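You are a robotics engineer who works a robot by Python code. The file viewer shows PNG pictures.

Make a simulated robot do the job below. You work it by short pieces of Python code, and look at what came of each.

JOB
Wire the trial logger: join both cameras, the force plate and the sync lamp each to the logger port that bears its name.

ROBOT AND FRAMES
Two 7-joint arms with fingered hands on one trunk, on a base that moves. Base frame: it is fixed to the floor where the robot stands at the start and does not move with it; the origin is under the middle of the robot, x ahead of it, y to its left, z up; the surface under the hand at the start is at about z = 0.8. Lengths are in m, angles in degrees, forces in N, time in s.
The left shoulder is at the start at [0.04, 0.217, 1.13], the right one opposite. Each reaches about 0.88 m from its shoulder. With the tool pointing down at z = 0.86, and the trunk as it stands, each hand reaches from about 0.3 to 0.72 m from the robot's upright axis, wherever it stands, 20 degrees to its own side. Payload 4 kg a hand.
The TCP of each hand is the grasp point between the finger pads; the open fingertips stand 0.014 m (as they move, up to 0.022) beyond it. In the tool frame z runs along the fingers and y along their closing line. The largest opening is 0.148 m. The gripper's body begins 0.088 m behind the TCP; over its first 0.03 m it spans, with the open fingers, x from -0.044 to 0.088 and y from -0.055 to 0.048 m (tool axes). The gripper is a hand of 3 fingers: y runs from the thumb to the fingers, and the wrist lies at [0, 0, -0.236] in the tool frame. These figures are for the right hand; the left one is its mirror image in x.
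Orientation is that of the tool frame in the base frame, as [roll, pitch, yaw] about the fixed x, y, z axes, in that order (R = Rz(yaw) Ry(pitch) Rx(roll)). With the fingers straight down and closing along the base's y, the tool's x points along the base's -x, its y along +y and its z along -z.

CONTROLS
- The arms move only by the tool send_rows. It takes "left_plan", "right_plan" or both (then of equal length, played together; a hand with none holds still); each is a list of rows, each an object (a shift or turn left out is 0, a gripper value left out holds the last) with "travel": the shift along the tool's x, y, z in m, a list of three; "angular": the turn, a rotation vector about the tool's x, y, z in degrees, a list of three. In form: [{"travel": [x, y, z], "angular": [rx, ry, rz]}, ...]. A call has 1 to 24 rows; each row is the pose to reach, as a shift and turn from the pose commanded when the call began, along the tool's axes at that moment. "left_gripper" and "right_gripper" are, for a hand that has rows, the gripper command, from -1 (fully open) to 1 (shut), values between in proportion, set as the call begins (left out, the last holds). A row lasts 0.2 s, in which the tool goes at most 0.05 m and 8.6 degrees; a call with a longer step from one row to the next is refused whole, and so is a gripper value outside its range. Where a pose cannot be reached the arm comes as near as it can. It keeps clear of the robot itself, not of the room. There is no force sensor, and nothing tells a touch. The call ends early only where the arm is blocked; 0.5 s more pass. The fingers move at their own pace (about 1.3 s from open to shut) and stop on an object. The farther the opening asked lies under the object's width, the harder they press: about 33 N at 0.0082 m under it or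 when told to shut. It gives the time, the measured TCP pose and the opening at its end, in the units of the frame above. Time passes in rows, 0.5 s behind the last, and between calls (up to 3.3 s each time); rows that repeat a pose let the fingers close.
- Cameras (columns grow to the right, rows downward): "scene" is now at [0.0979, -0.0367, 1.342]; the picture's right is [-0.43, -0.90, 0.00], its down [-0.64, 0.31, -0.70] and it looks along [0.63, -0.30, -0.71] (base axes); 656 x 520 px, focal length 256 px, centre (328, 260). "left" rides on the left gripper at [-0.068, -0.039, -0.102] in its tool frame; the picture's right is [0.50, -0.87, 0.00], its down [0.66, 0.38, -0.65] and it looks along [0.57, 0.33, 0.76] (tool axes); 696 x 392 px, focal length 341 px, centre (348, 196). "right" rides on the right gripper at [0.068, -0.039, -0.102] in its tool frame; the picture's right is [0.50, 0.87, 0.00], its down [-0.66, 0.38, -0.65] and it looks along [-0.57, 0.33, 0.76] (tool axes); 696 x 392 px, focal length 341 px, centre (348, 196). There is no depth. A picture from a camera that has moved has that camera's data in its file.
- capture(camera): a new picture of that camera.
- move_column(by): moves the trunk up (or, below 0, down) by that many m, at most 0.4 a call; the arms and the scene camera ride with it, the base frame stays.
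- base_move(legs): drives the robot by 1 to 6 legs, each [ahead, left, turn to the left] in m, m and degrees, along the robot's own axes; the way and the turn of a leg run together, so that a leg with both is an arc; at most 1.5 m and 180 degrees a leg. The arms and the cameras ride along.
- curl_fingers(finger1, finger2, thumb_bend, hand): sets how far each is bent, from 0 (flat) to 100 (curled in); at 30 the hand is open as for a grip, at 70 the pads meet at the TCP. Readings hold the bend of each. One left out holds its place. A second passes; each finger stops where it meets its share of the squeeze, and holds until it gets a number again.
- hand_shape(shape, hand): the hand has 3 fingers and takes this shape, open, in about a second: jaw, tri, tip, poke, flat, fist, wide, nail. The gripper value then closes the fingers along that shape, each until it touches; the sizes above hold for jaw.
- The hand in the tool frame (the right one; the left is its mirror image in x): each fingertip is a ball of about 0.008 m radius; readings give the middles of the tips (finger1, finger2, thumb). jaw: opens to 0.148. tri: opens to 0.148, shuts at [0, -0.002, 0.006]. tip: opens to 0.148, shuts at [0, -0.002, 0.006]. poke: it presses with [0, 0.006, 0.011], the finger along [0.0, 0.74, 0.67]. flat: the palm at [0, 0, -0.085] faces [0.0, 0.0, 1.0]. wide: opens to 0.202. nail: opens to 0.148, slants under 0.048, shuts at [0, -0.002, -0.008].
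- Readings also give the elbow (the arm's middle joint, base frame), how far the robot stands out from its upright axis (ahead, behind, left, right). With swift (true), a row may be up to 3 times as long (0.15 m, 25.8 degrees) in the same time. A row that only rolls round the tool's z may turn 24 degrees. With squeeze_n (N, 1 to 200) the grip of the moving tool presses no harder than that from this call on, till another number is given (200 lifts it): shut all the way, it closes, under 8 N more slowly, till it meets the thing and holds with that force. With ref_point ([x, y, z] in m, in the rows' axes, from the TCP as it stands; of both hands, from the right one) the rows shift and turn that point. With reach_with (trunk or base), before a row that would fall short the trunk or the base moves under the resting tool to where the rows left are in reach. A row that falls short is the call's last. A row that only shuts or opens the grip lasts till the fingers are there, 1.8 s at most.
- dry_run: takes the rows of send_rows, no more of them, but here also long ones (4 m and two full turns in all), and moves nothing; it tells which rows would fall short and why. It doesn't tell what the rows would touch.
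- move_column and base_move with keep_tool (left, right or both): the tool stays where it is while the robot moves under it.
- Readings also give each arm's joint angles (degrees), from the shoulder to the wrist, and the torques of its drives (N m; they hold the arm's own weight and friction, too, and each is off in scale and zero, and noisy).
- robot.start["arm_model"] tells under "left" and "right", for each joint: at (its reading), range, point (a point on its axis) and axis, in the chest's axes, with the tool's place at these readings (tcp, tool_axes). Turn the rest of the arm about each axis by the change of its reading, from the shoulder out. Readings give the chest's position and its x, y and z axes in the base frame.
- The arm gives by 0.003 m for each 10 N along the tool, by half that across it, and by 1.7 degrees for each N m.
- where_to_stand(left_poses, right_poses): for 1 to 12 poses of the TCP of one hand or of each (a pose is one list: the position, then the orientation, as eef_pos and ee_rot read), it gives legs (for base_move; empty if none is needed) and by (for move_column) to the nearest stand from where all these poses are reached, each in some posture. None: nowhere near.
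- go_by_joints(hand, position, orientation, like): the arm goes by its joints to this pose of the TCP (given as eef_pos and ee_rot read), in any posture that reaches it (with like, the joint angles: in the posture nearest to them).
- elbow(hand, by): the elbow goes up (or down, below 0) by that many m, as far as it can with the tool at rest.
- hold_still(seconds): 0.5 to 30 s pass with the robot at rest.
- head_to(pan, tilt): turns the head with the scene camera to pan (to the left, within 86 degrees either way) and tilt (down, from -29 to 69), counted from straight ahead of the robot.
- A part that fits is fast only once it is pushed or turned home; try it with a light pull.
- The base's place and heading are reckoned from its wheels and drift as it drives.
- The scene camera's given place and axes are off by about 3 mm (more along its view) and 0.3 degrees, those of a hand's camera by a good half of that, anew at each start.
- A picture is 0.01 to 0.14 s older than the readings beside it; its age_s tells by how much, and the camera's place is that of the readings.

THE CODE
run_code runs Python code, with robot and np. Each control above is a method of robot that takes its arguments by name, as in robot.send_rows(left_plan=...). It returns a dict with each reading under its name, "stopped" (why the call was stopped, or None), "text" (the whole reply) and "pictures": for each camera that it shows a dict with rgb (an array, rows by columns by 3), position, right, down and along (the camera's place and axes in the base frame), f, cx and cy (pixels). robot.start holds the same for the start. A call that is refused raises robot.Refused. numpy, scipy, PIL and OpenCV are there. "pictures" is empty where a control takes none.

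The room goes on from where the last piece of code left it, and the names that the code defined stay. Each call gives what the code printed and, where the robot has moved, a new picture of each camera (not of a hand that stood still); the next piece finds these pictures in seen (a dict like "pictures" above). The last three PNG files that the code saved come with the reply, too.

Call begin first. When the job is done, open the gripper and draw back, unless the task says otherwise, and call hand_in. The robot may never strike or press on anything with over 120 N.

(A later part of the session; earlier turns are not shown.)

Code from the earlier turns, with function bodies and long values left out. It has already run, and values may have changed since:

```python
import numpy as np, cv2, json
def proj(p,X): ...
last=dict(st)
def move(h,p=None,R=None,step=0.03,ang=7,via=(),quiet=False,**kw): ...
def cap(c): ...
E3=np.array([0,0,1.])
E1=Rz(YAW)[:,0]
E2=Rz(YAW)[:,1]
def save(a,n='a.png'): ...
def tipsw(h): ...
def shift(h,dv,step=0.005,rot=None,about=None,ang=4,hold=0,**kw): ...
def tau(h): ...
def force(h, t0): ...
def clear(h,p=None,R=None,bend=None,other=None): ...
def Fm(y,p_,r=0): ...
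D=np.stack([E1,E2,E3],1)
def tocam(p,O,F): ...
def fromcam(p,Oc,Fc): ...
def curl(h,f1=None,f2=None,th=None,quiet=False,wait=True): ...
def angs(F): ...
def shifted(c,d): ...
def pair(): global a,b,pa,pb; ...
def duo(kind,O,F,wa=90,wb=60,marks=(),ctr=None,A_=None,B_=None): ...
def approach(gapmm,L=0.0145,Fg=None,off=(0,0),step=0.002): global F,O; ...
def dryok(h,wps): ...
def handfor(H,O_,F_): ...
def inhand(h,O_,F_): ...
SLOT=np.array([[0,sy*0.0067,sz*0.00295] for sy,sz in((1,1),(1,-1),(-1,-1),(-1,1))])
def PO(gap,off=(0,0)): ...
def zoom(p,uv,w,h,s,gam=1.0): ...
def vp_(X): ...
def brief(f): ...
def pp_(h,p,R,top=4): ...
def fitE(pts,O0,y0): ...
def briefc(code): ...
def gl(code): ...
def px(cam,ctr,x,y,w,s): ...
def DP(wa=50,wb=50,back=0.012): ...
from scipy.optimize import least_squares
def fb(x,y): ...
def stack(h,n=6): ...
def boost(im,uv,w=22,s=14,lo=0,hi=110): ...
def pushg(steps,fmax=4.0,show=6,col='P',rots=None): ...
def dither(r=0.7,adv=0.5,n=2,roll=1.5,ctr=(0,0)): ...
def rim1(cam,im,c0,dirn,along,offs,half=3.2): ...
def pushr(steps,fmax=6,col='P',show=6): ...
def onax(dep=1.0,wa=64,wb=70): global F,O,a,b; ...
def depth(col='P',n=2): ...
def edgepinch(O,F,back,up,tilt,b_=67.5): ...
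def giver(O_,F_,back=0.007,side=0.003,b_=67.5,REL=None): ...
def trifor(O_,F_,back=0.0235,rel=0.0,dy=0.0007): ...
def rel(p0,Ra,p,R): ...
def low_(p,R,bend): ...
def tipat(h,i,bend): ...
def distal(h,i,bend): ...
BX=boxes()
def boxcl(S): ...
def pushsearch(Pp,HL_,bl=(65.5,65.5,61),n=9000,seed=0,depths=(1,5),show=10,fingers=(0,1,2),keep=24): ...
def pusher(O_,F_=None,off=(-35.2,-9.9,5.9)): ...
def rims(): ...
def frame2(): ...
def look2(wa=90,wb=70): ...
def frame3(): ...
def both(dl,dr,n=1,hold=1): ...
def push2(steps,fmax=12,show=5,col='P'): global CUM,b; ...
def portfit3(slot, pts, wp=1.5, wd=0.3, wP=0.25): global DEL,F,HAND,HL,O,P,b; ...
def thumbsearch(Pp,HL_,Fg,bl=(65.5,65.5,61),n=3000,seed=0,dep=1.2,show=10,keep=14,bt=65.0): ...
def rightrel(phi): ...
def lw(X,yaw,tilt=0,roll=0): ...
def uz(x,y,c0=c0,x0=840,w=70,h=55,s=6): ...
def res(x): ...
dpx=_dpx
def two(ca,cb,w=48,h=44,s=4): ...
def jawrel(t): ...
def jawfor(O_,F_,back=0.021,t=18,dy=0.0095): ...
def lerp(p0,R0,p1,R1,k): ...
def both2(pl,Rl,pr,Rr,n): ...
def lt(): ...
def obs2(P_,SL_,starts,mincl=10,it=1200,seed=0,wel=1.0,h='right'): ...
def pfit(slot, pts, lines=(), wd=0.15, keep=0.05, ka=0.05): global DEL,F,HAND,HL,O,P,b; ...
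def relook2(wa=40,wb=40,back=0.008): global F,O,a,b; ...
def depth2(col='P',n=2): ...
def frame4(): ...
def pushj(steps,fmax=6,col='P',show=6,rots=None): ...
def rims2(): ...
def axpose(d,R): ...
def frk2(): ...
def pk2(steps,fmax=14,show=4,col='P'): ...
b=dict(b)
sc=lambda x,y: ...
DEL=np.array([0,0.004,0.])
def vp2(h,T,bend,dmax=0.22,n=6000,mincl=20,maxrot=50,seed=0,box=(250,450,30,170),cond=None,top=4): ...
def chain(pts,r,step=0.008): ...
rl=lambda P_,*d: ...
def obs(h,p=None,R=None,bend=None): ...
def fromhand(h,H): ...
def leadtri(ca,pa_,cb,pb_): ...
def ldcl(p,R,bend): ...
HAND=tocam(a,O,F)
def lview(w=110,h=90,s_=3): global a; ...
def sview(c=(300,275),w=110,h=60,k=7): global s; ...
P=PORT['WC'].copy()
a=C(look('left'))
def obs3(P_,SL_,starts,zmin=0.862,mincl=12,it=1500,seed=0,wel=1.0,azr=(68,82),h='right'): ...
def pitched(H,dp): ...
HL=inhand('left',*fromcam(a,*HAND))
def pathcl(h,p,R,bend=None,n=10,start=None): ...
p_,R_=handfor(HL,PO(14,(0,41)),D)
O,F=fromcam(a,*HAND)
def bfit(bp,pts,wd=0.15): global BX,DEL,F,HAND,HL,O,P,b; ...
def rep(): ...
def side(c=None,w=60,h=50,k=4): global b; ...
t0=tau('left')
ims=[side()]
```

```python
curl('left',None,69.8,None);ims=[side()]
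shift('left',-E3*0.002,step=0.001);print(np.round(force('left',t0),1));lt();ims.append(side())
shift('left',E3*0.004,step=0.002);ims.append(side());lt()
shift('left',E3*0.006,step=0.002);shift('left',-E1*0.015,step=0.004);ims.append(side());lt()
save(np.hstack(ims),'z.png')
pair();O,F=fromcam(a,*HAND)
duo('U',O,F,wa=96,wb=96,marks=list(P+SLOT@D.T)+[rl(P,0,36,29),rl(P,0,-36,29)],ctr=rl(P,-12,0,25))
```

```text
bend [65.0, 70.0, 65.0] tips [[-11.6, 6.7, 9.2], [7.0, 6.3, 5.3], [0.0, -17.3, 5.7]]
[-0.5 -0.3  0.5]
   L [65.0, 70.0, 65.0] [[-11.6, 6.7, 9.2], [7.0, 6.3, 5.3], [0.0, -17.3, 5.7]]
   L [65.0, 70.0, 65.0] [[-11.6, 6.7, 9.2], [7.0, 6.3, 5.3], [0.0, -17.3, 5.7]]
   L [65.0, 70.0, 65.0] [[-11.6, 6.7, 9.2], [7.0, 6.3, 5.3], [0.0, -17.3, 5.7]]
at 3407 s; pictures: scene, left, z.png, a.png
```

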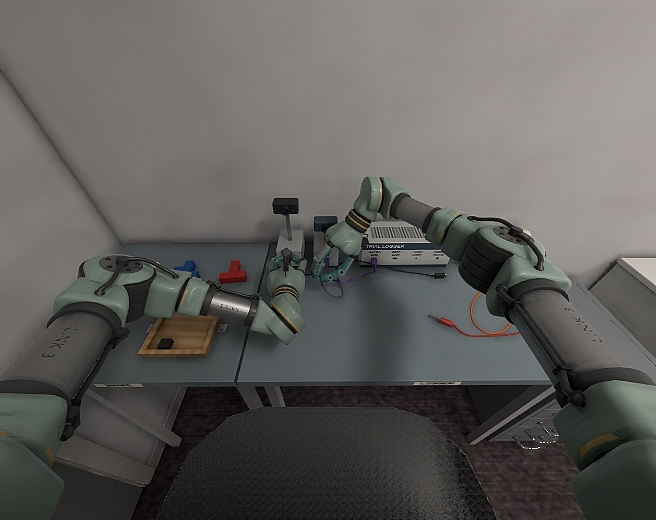

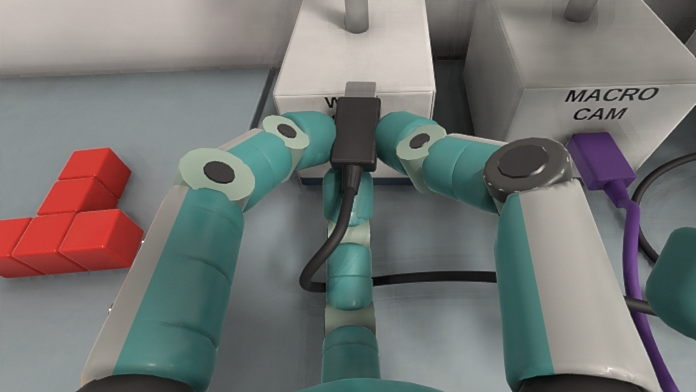

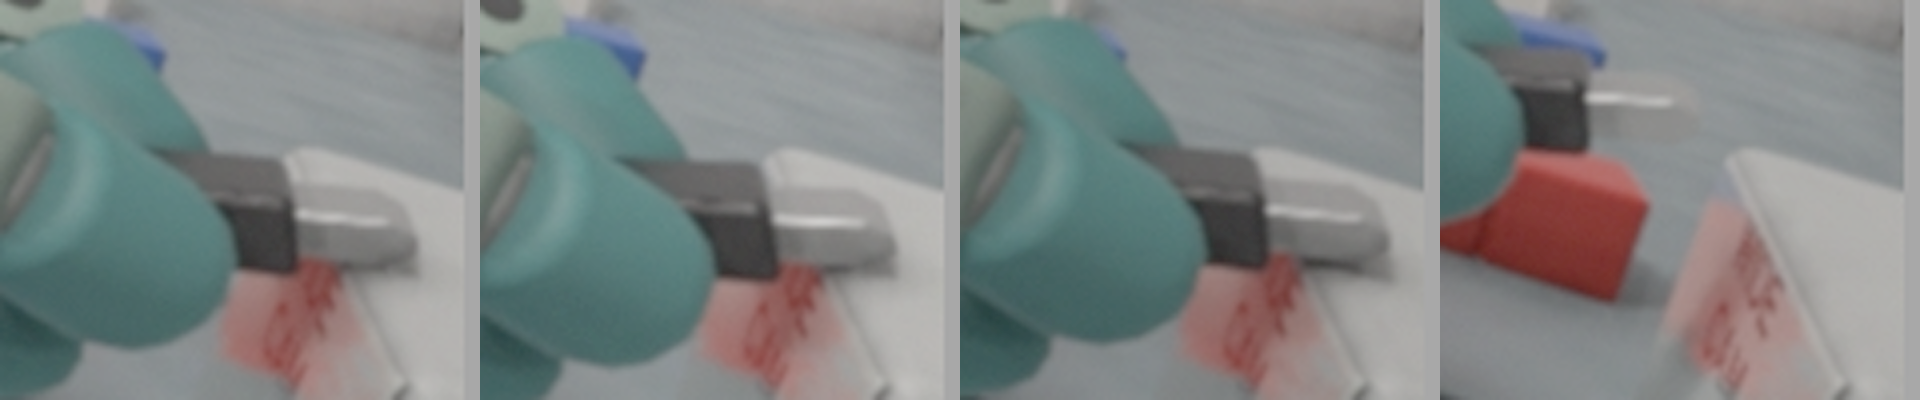

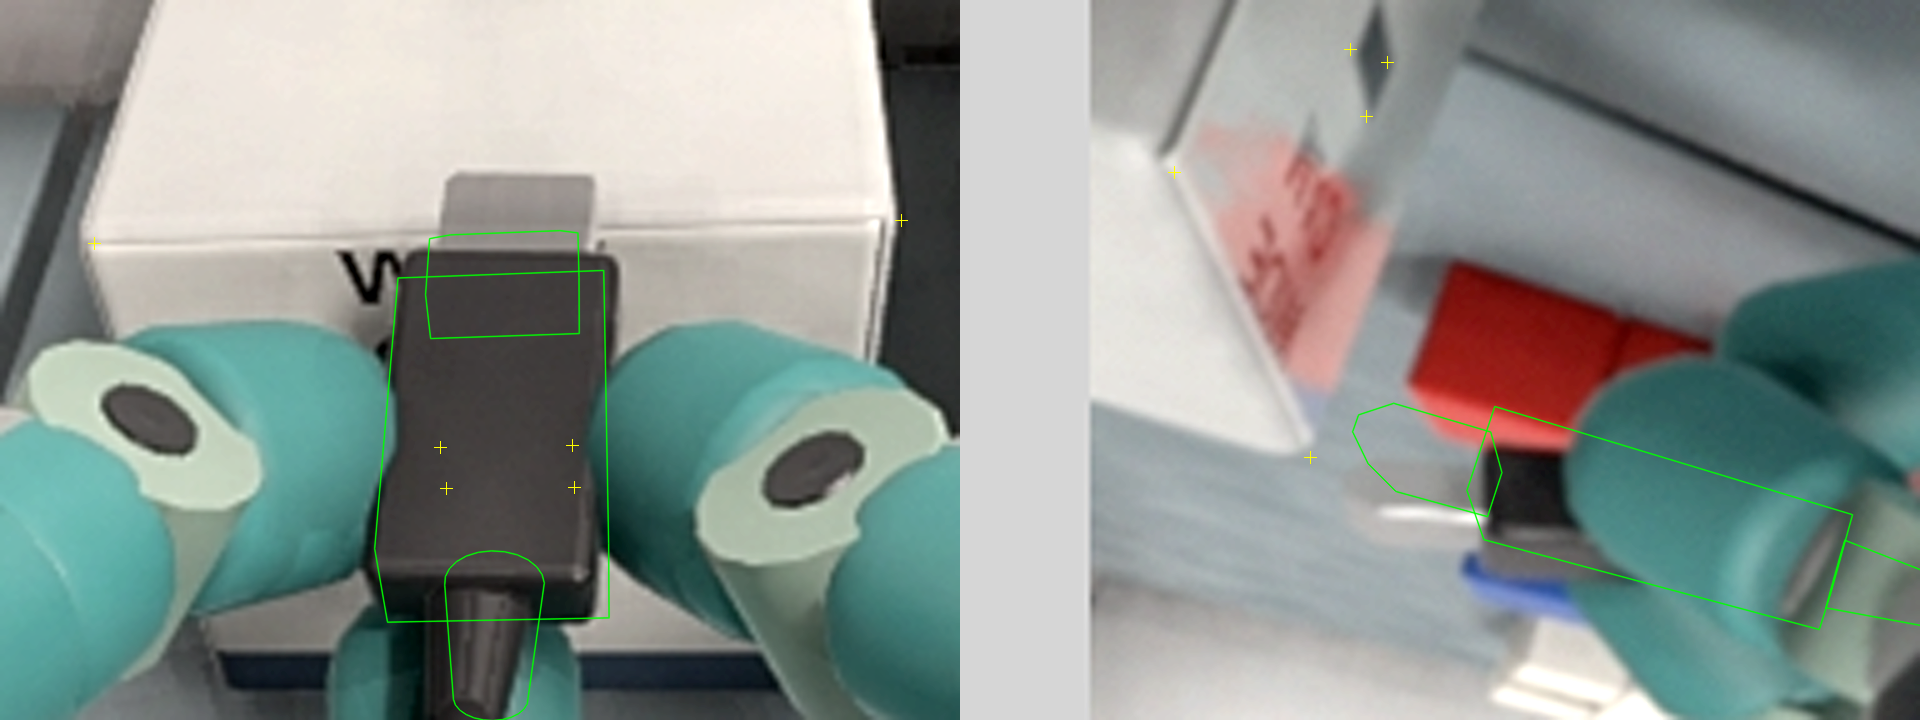

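```python
y_,p_,r_=angs(F);F=Fm(y_,p_+12,r_)
bfit([(85,243,('c',1)),(890,220,('c',-1)),(1165,160,('c',-1)),(1310,447,('c',1)),(1380,0,(-1,-1)),(1356,53,(-1,1)),(1393,63,(1,-1)),(1373,113,(1,1))],
     [(403,253,(0,7.7,3.7)),(619,255,(0,-7.7,3.7)),(366,570,(-28,7.7,3.7)),(592,578,(-28,-7.7,3.7)),(590,624,(-28,-7.7,-3.7)),(450,173,(9.5,5.5,2),0.7),(592,175,(9.5,-5.5,2),0.7),
      (1485,444,(0,-7.7,-3.7)),(1484,532,(0,-7.7,3.7)),(1503,578,(0,7.7,3.7),0.5),(1345,487,(9.5,-5.5,0),0.7),(1385,542,(9.5,5.5,2),0.7)])
rep();duo('U',O,F,wa=96,wb=96,marks=list(P+SLOT@D.T)+[rl(P,0,36,29),rl(P,0,-36,29)],ctr=rl(P,-12,0,25))
```

```text
res [-0.3  0.5  0.4  0.5  2.4  1.   0.5  1.2 -1.2 -1.4 -1.  -0.7 -1.  -0.1 -1.2  0.5  1.  -0.6 -2.1 -0.2  1.6  0.2 -0.1  0.2  0.2  0.5 -0.3 -0.7 -0.9 -0.7  1.6
  1.1  1.2 -0.3 -1.  -0.2  0.9 -1.  -3.4 -0.6] 
d [ 1.6 -2.6 -0.6] dP [ 2.5  1.2 -2.2] dO [ 0.8 -0.7  2.4] ypr [-1.4 13.4  2.7] box [0.9 0. ] tip rel port [-10.8  -5.1  41.7]
left tips [[-16.3, 12.7, -3.9], [-26.1, 3.1, -17.1], [-16.4, -14.1, -2.4]]
z in D [ 0.89  0.1  -0.44] y [-0.29  0.87 -0.39] {'desk': -1, 'WC': 14, 'other': 22}
at 3407 s; pictures: a.png
```

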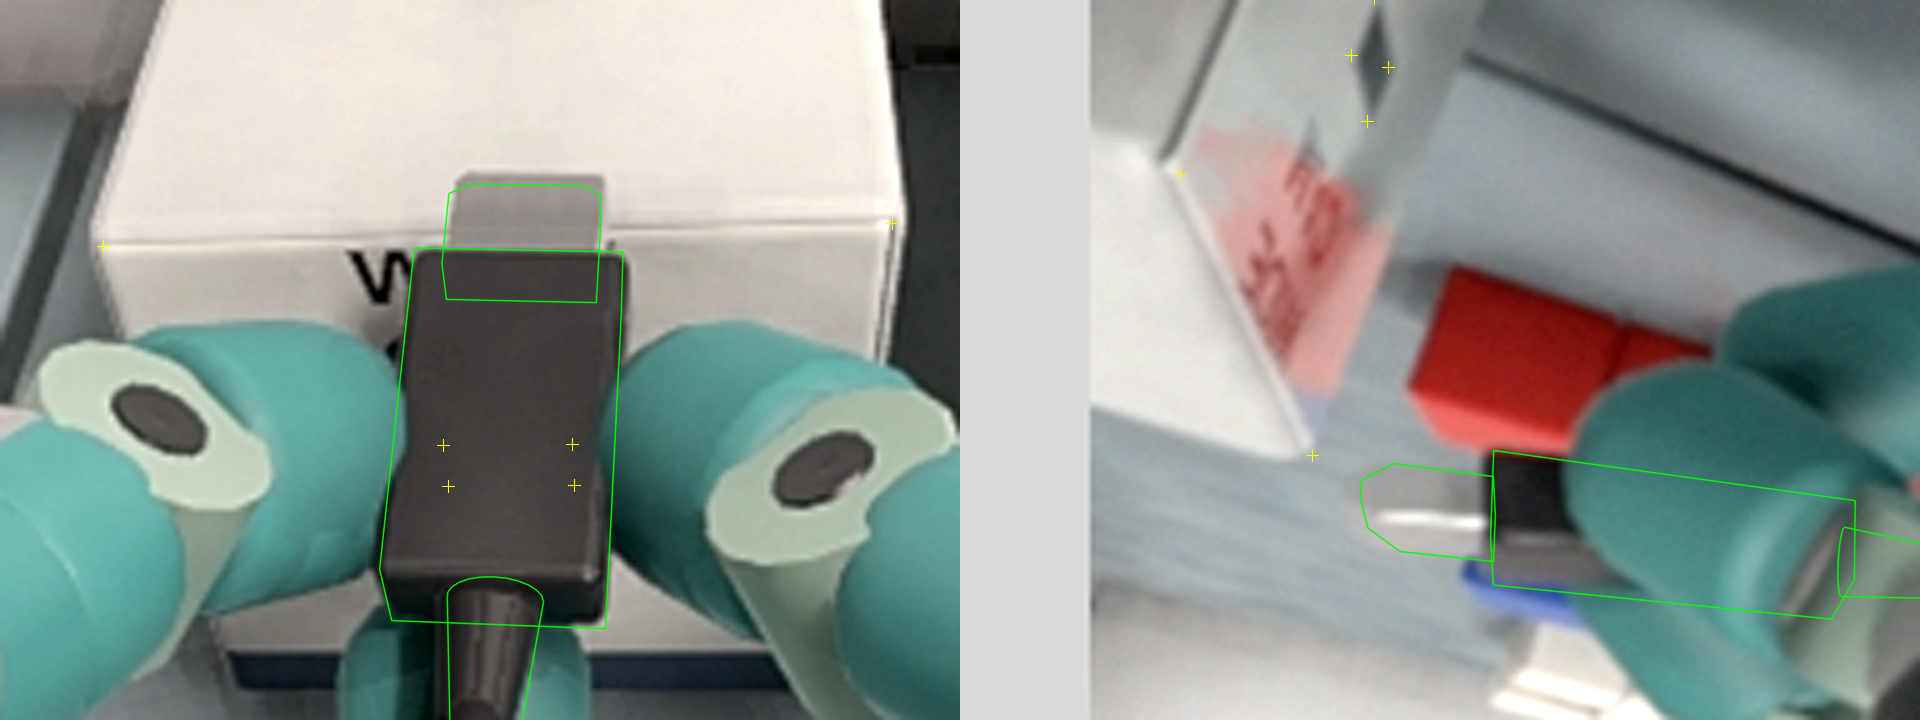

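```python
curl('left',None,70.4,None)
p_,R_=handfor(HL,PO(16,(0,22)),D);print(clear('left',p_,R_),dryok('left',[(p_,R_)]))
move('left',p_,R_,step=0.004,ang=2);t0=tau('left');lt()
for z_ in (12,6):
    p_,R_=handfor(HL,PO(14,(0,z_)),D);move('left',p_,R_,step=0.003,quiet=True);print(np.round(force('left',t0),1),clear('left'))
lt();relook2(60,60,0.014);print(np.round((O+F[:,0]*0.0095-P)@D*1e3,1),angs(F),last['left_elbow'],last['left_joint angles'])
```

```text
bend [65.0, 70.0, 66.0] tips [[-12.9, 7.7, 9.6], [7.0, 4.0, 6.1], [-0.3, -17.9, 6.7]]
{'desk': 21, 'WC': 34, 'other': 24} True
left at [0.6697 0.1408 0.8564] err mm [0.6 0.1 1.6] deg [-0.1 -0.3 -0.2] q [81.6, 24.7, -113.3, 107.5, 40.1, -100.8, -100.6]
   L [65.0, 70.0, 66.0] [[-12.9, 7.7, 9.6], [7.0, 4.0, 6.1], [-0.3, -17.9, 6.7]]
[-2.3  0.8  0.7] {'desk': 9, 'WC': 32, 'other': 24}
[-0.7  0.2  0. ] {'desk': 5, 'WC': 33, 'other': 26}
   L [65.0, 70.0, 66.0] [[-12.9, 7.7, 9.6], [7.0, 4.0, 6.1], [-0.3, -17.9, 6.7]]
[-14.7   0.4   6.5] [-0.2199 -0.0483  0.3123] [0.4377, 0.3886, 1.0692] [80.1, 24.0, -114.2, 105.4, 38.3, -99.5, -100.6]
at 3416 s; pictures: scene, left, a.png
```

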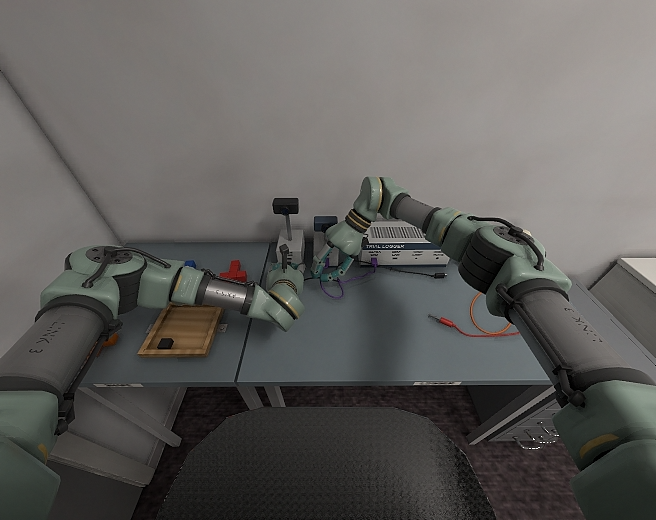

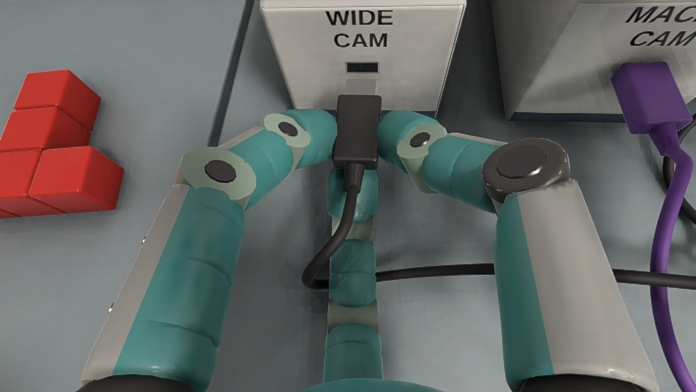

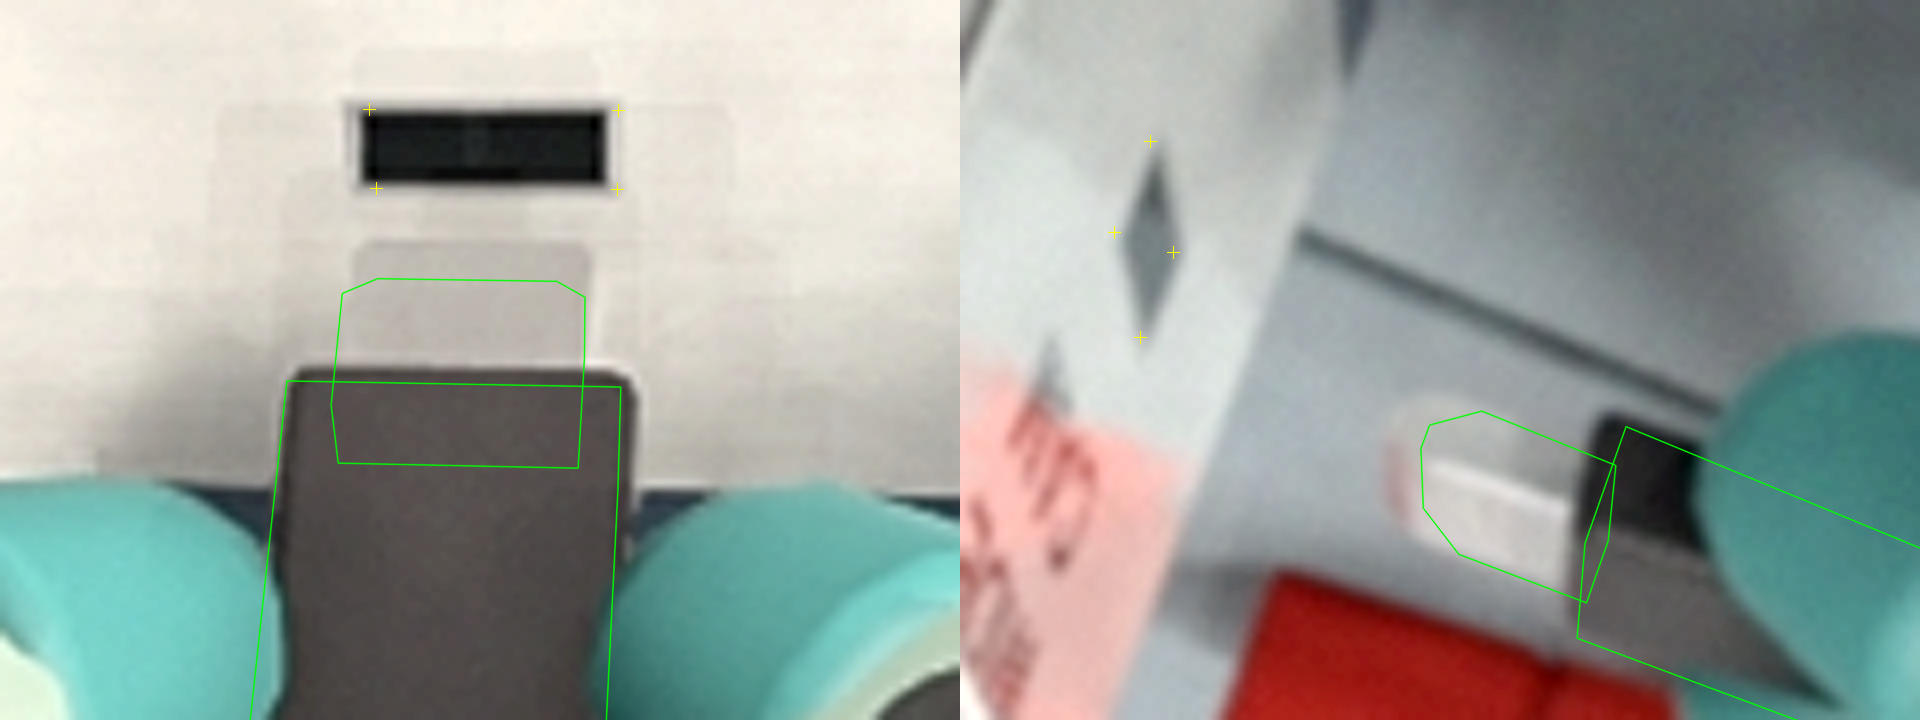

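```python
def avgcam(c,h,n=3):
    c=dict(c);c['rgb']=np.mean([cap(h)['rgb'].astype(np.float32) for _ in range(n)],0).astype(np.uint8);return c
a=avgcam(a,'left');b=avgcam(b,'right')
DP(wa=80,wb=60,back=0.027)
```

```text
at 3416 s; pictures: a.png
```

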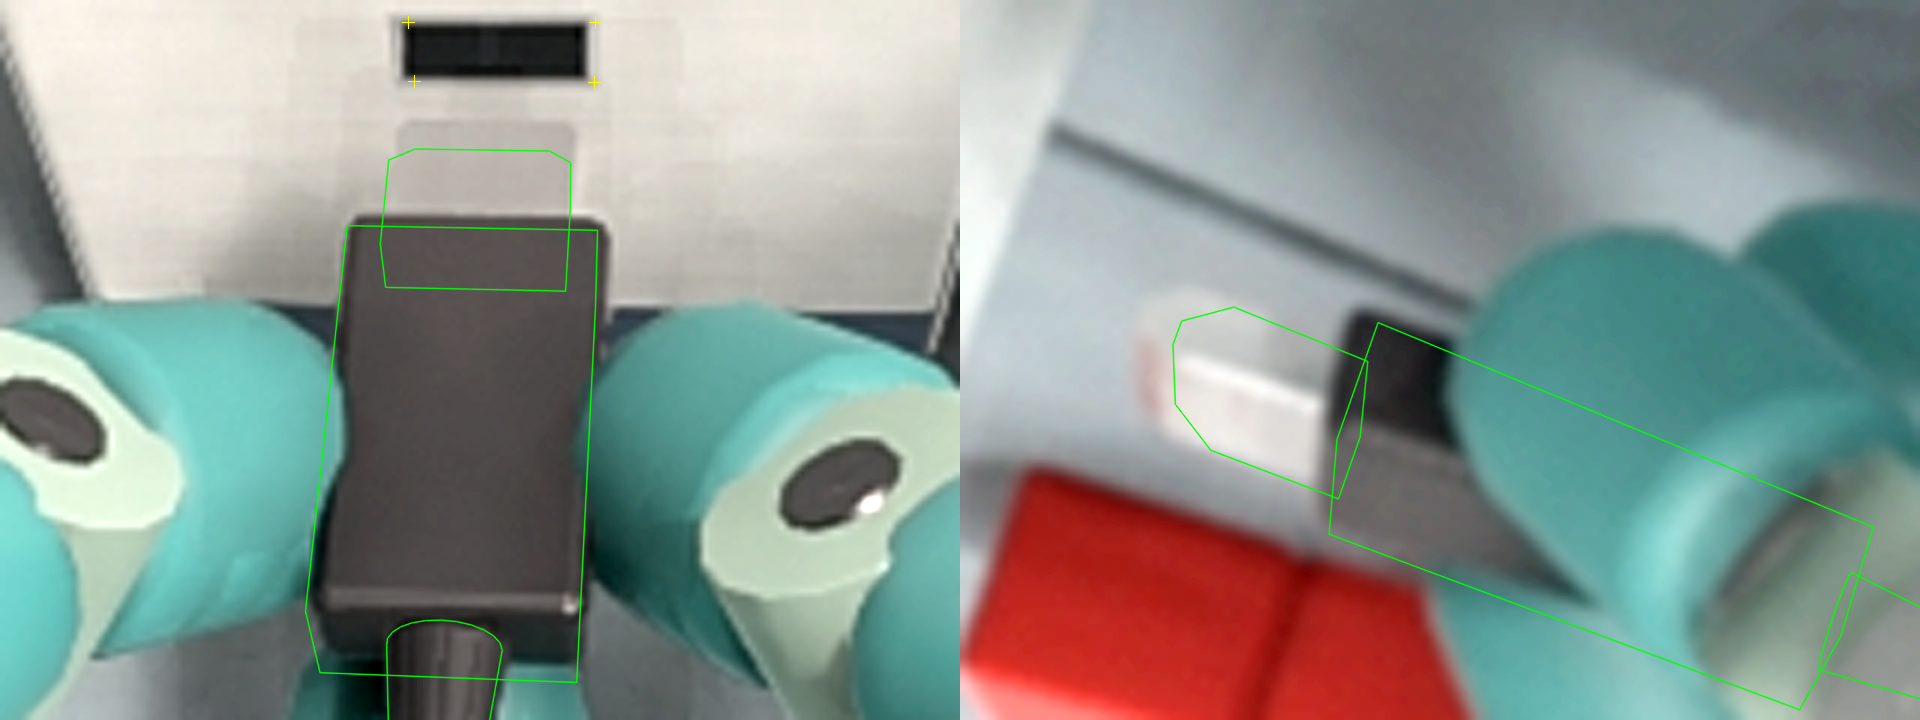

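```python
_dpx=dpx
def dpx(x,y):
    if isinstance(x,str): return (x,np.array(y,float))
    return _dpx(x,y)
sb_=[('b',px(b,P-E1*0.014,x-960,y,60,8),k) for x,y,k in((1160,140,(-1,-1)),(1118,240,(-1,1)),(1183,258,(1,-1)),(1143,352,(1,1)))]
pfit([(400,22,(1,1)),(589,23,(-1,1)),(404,78,(1,-1)),(587,79,(-1,-1))]+sb_,
     [(349,216,(0,7.7,3.7)),(610,218,(0,-7.7,3.7)),(312,598,(-28,7.7,3.7)),(586,605,(-28,-7.7,3.7)),(322,660,(-28,7.7,-3.7),0.7),(585,665,(-28,-7.7,-3.7),0.7),(400,120,(9.5,5.7,1.8),0.5),(574,122,(9.5,-5.7,1.8),0.5),
      (1350,305,(0,-7.7,-3.7)),(1322,412,(0,-7.7,3.7)),(1316,517,(0,7.7,3.7),0.7),(1142,318,(9.5,-5.5,0),0.5),(1160,432,(9.5,5.5,2),0.5)],
     lines=[(1350,420,(0,-7.7,3.7),(1,0,0)),(1450,455,(0,-7.7,3.7),(1,0,0)),(1450,337,(0,-7.7,-3.7),(1,0,0)),(1400,553,(0,7.7,3.7),(1,0,0)),(1560,600,(0,7.7,3.7),(1,0,0)),(1200,362,(0,-5.3,1.9),(1,0,0)),(1310,402,(0,-5.3,1.9),(1,0,0))])
rep();DP(wa=80,wb=80,back=0.022)
```

```text
res [-0.1 -0.4 -0.2 -0.5  0.2  0.2  0.   0.1 -0.2  0.7  0.4 -0.3 -0.2  0.   0.5 -0.9  1.1 -0.9 -2.1  0.1  1.7  0.6 -0.4  1.3  0.9 -0.4 -0.9  0.2 -0.2 -0.7 -0.4
 -0.4  0.8 -0.1 -0.1  0.2 -0.1  0.2 -0.  -1.  -1.4 -1.1  0.8  1.1  0.6 -0.8  0.8 -0.9 -0.8] 
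d [ 0.5  4.  -0.5] dP [-1.   0.5  1.2] dO [ 0.9 -0.1  0.6] ypr [0.5 1.3 2.6] tip rel port [-12.9  -0.2   6.1]
left tips [[-16.7, 13.5, -4.2], [-26.2, 0.1, -16.5], [-16.6, -15.1, -2.0]]
z in D [ 0.88  0.07 -0.47] y [-0.29  0.86 -0.42] {'desk': 2, 'WC': 16, 'other': 24}
at 3416 s; pictures: a.png
```

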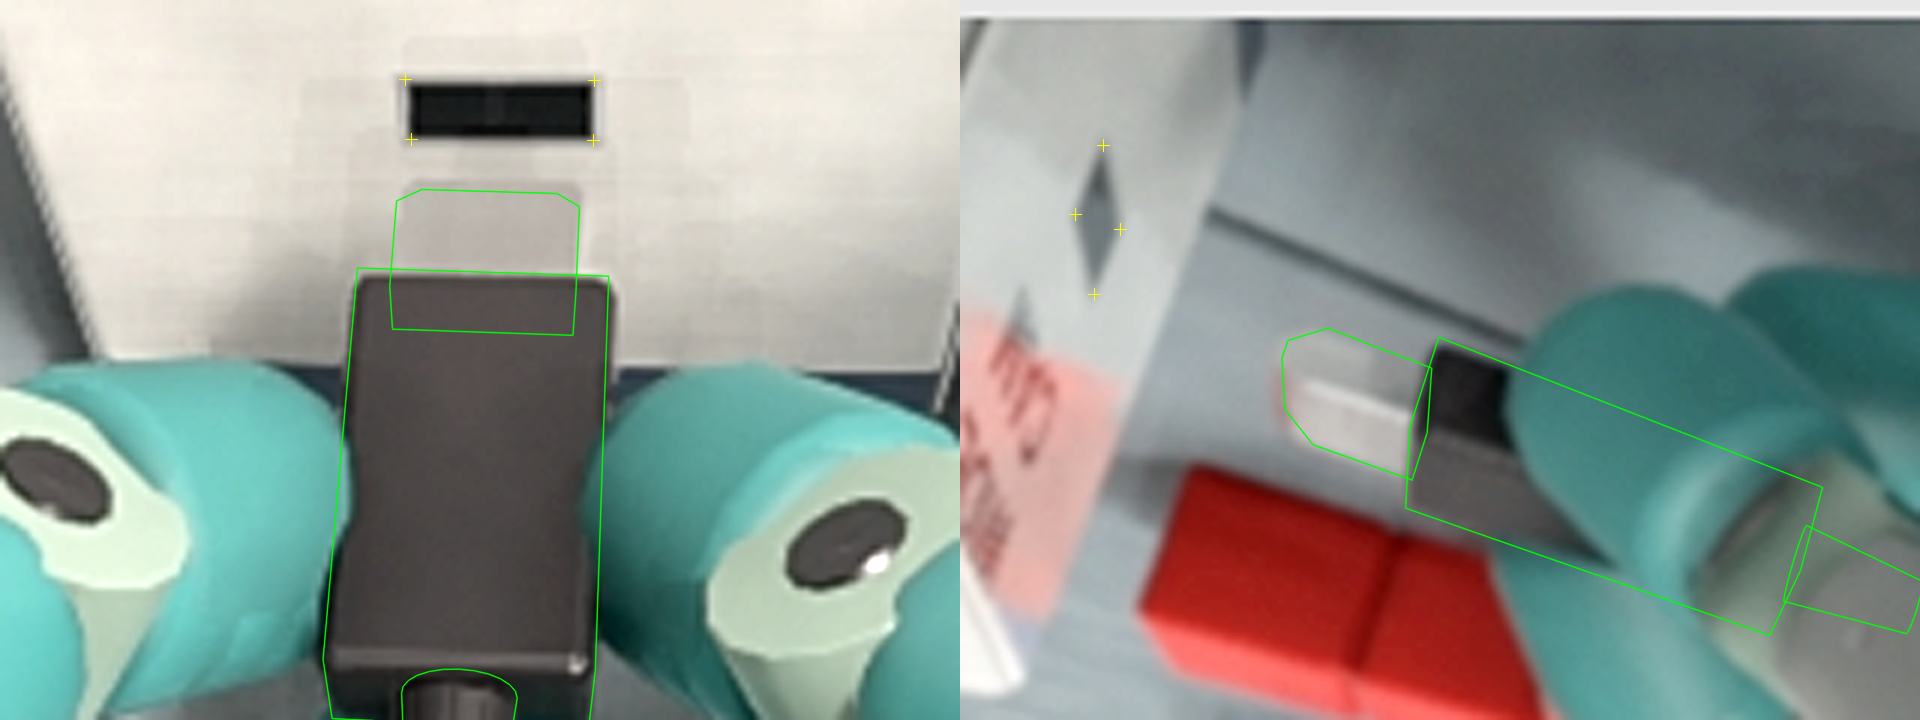

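```python
F=Fm(-0.3,1.3,0.6);HAND=tocam(a,O,F);HL=inhand('left',O,F)
t0=tau('left')
approach(5,L=0.0098,Fg=D);print(np.round(force('left',t0),1),clear('left'));lt()
relook2(40,40,0.008);print(np.round((O+F[:,0]*0.0095-P)@D*1e3,1),angs(F));rims2()
```

```text
move [ 7.6  0.3 -6.1] [-0.6  1.3  0.3]
[ 0.1  0.1 -0.1] {'desk': 2, 'WC': 24, 'other': 24}
   L [65.0, 70.0, 66.0] [[-12.9, 7.7, 9.6], [7.0, 4.0, 6.1], [-0.3, -17.9, 6.7]]
[-6.9  1.   0.1] [ 0.2213  0.3074 -0.0223]
  top [1.27, 1.26, 1.28] right [0.17] slopes [-0.08  1.11]
at 3418 s; pictures: scene, left, a.png
```

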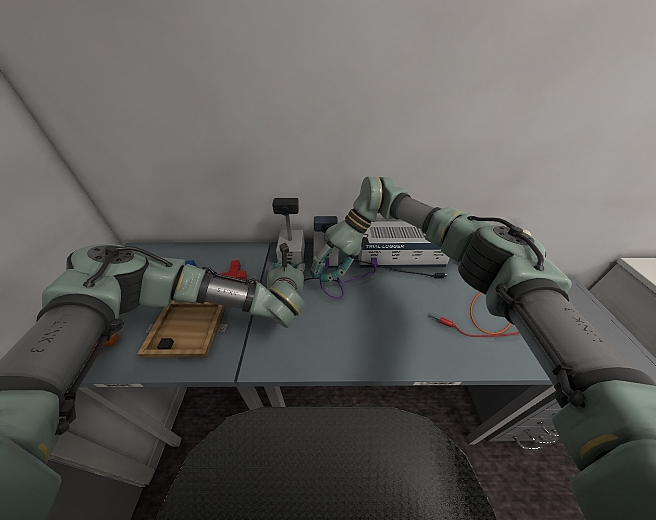

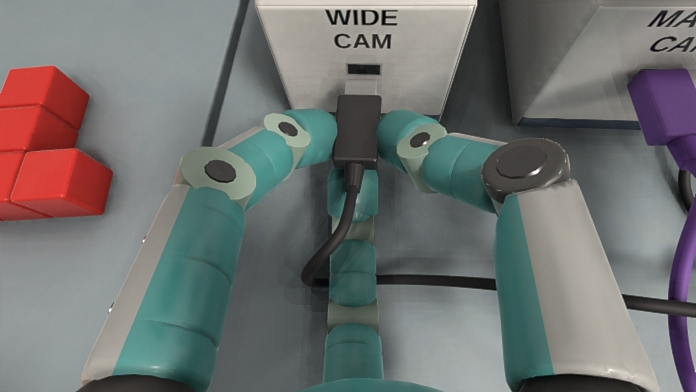

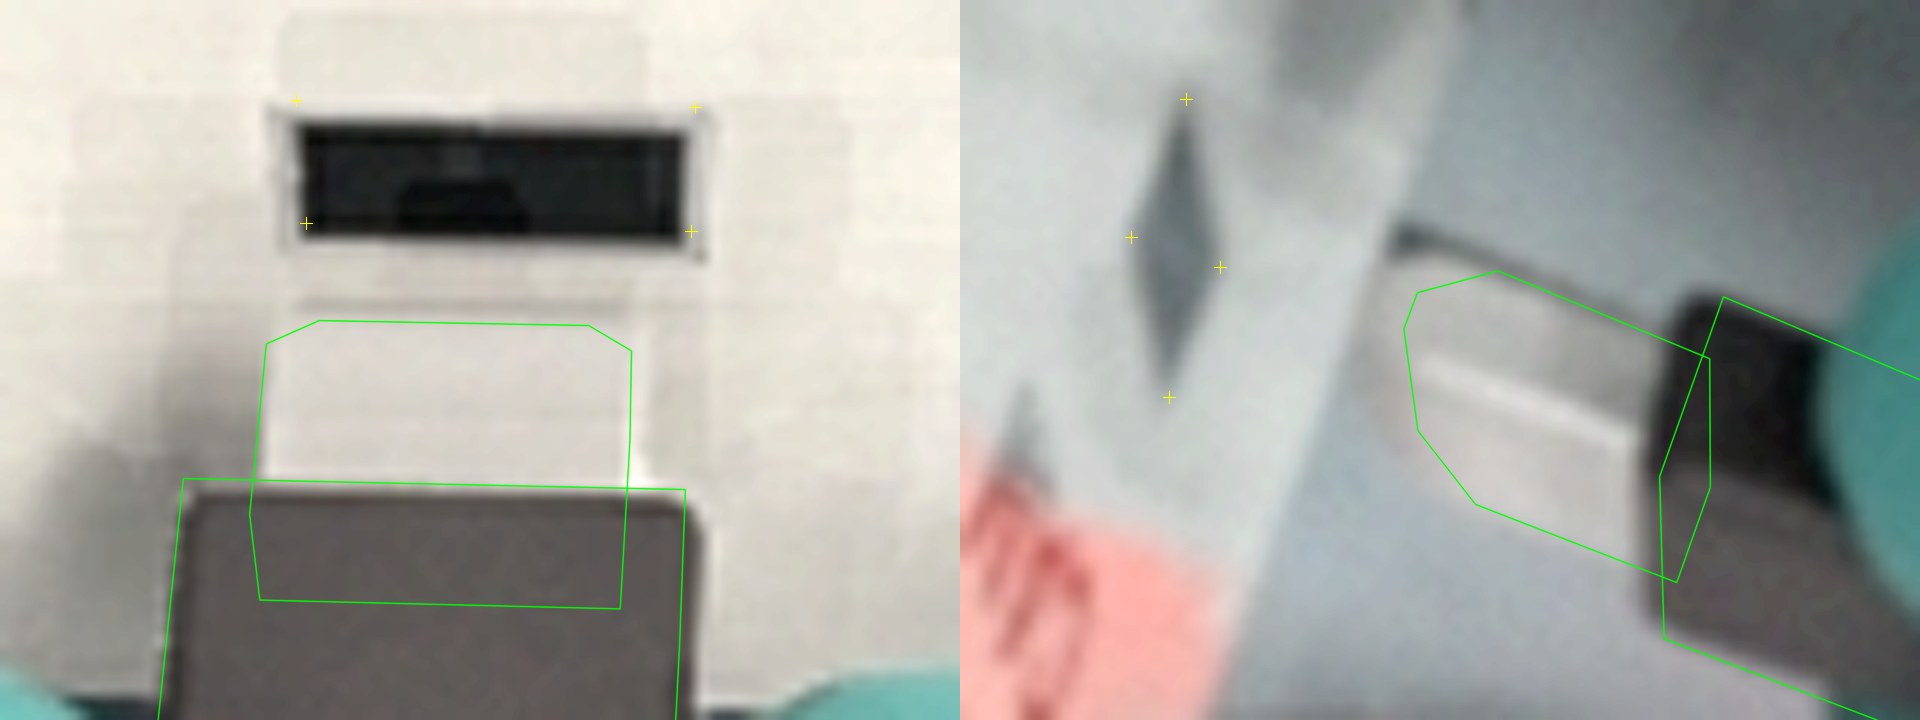

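```python
shift('left',D@np.array([4.0,-1.0,0])*1e-3,step=0.0015,hold=1);print(np.round(force('left',t0),1))
relook2(40,40,0.006);print(np.round((O+F[:,0]*0.0095-P)@D*1e3,1),angs(F),'depth',depth2('B'))
```

```text
[-0.7  0.5  0.2]
[-2.6 -1.1  0.7] [0.2587 0.2371 0.0485] depth -1.8
at 3420 s; pictures: scene, left, a.png
```

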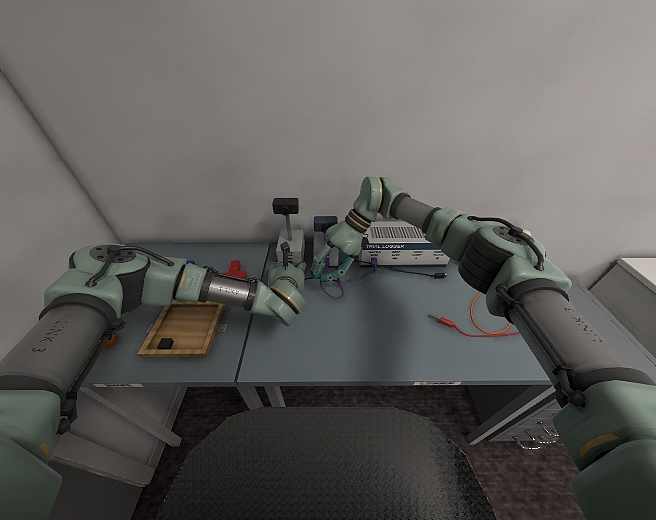

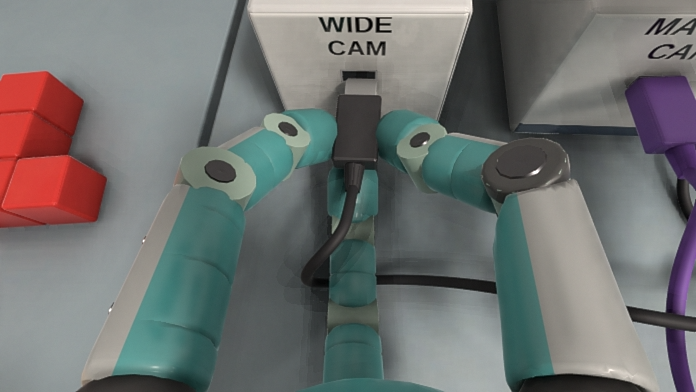

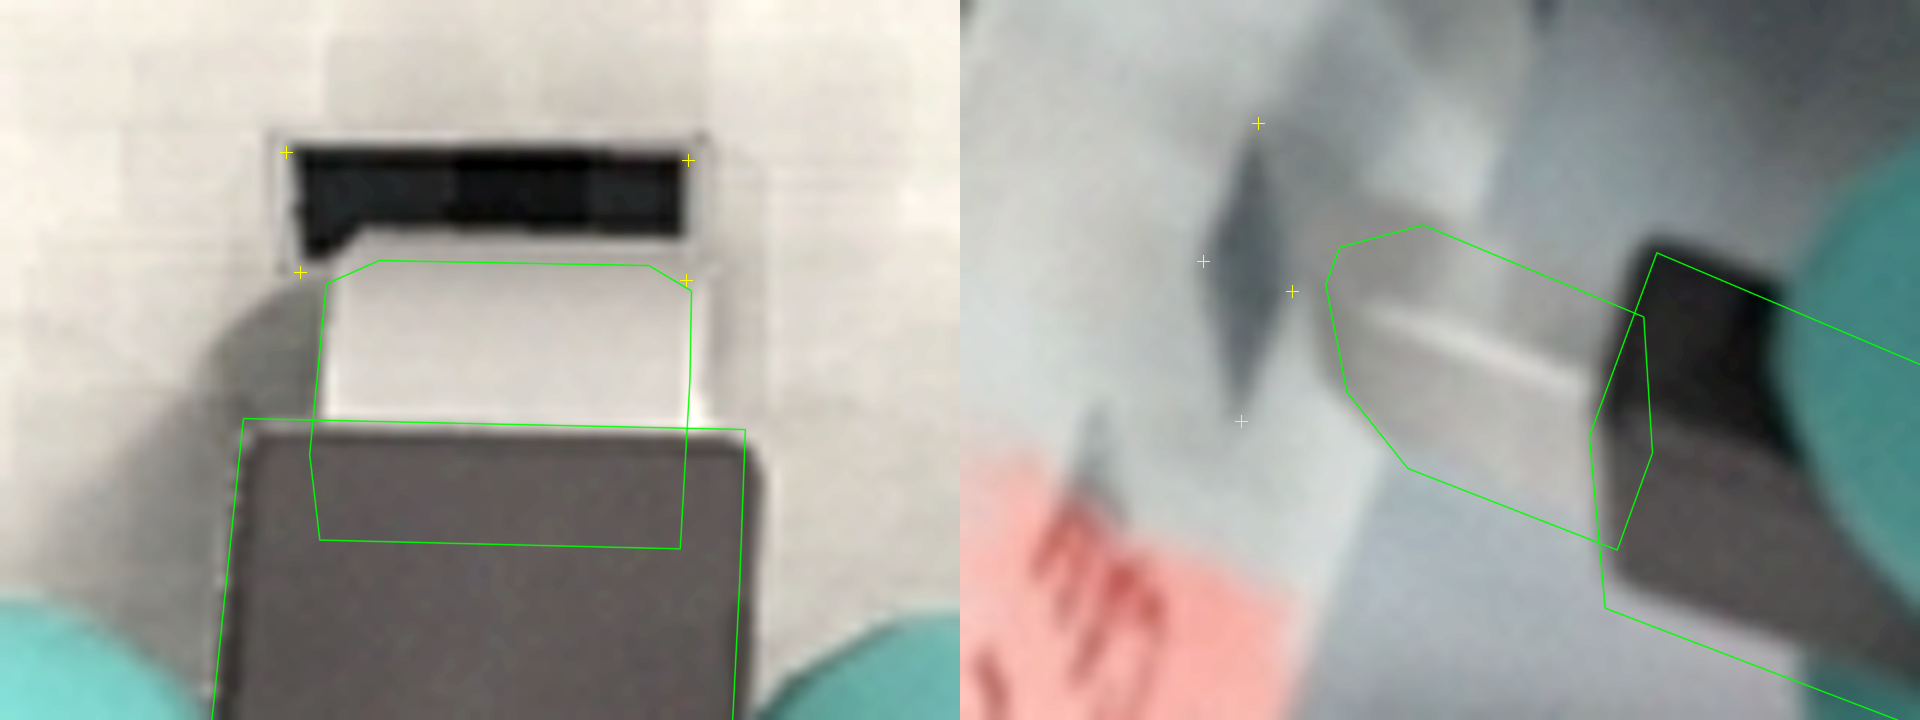

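```python
AC=proj(a,P-E1*0.002)
pushj([(0.5,0.7,0)],fmax=5,col='B');relook2(40,40,0.006)
```

```text
depth -0.7 F [-1.9  0.3  0.9] [[-12.9, 7.7, 9.6], [7.0, 4.0, 6.1], [-0.3, -17.9, 6.7]]
at 3421 s; pictures: scene, a.png
```

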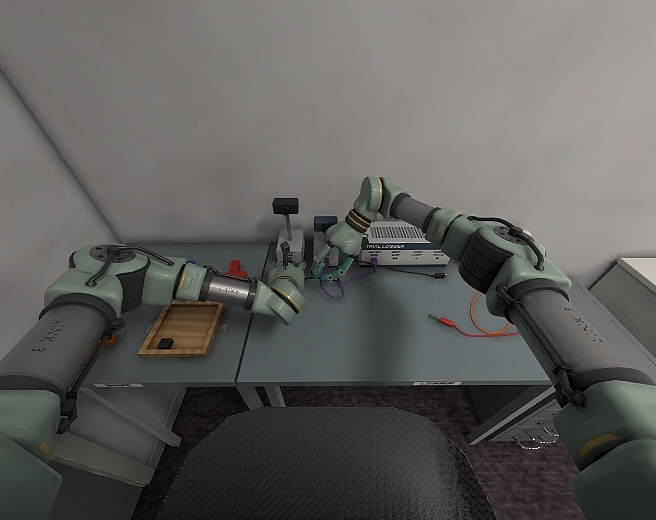

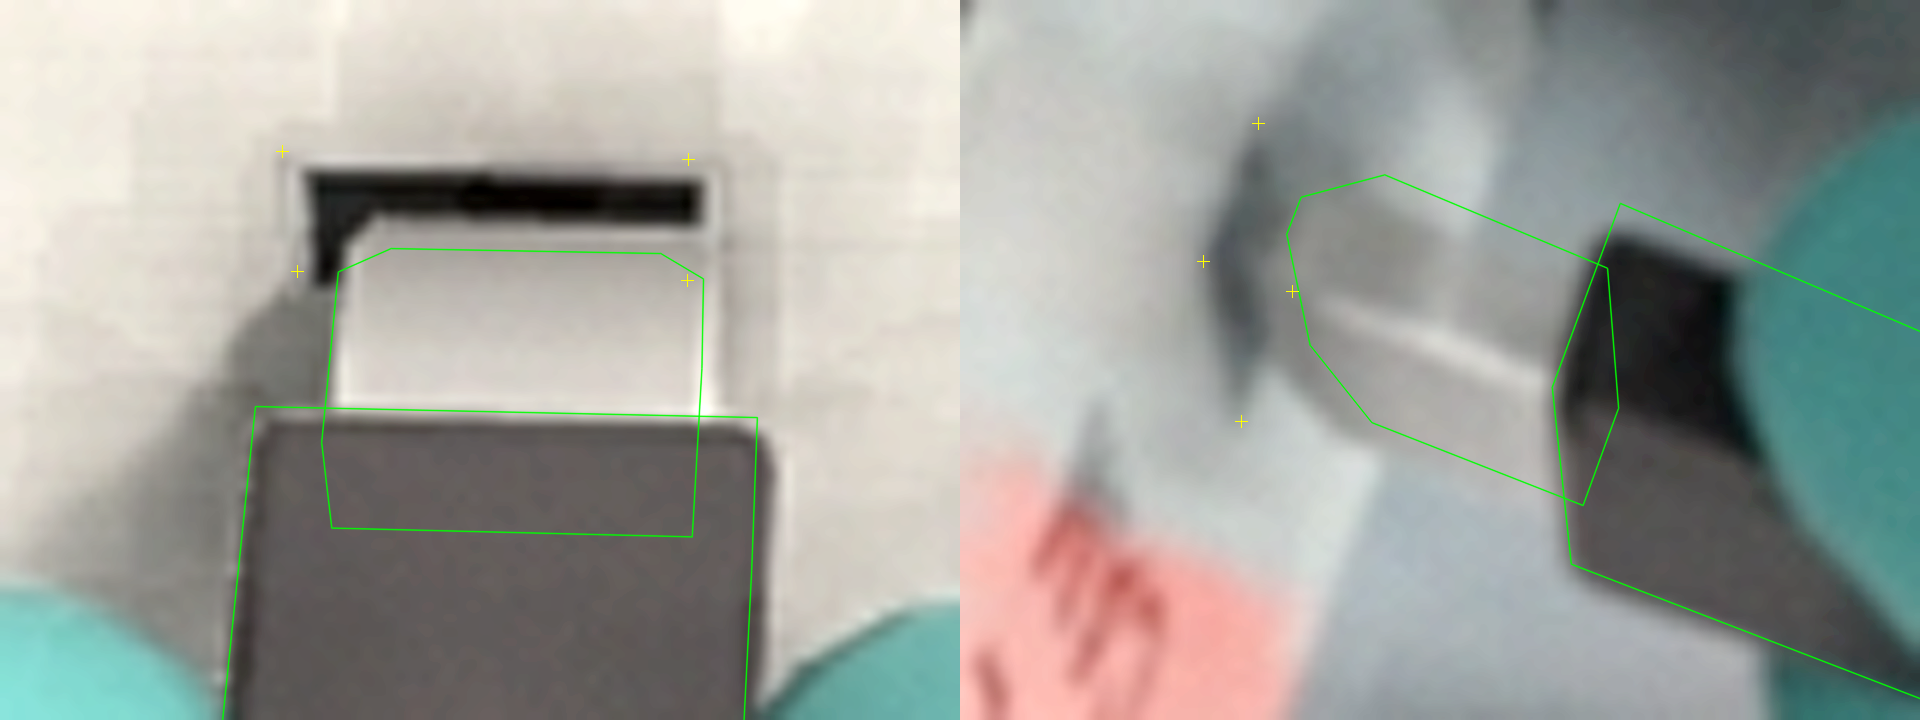

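```python
pushj([(0.0,0.8,0.15)],fmax=5,col='B');relook2(40,40,0.006)
```

```text
depth -0.5 F [ 1.4 -0.  -0.5] [[-12.9, 7.7, 9.6], [7.0, 4.0, 6.1], [-0.3, -17.9, 6.7]]
at 3423 s; pictures: scene, a.png
```

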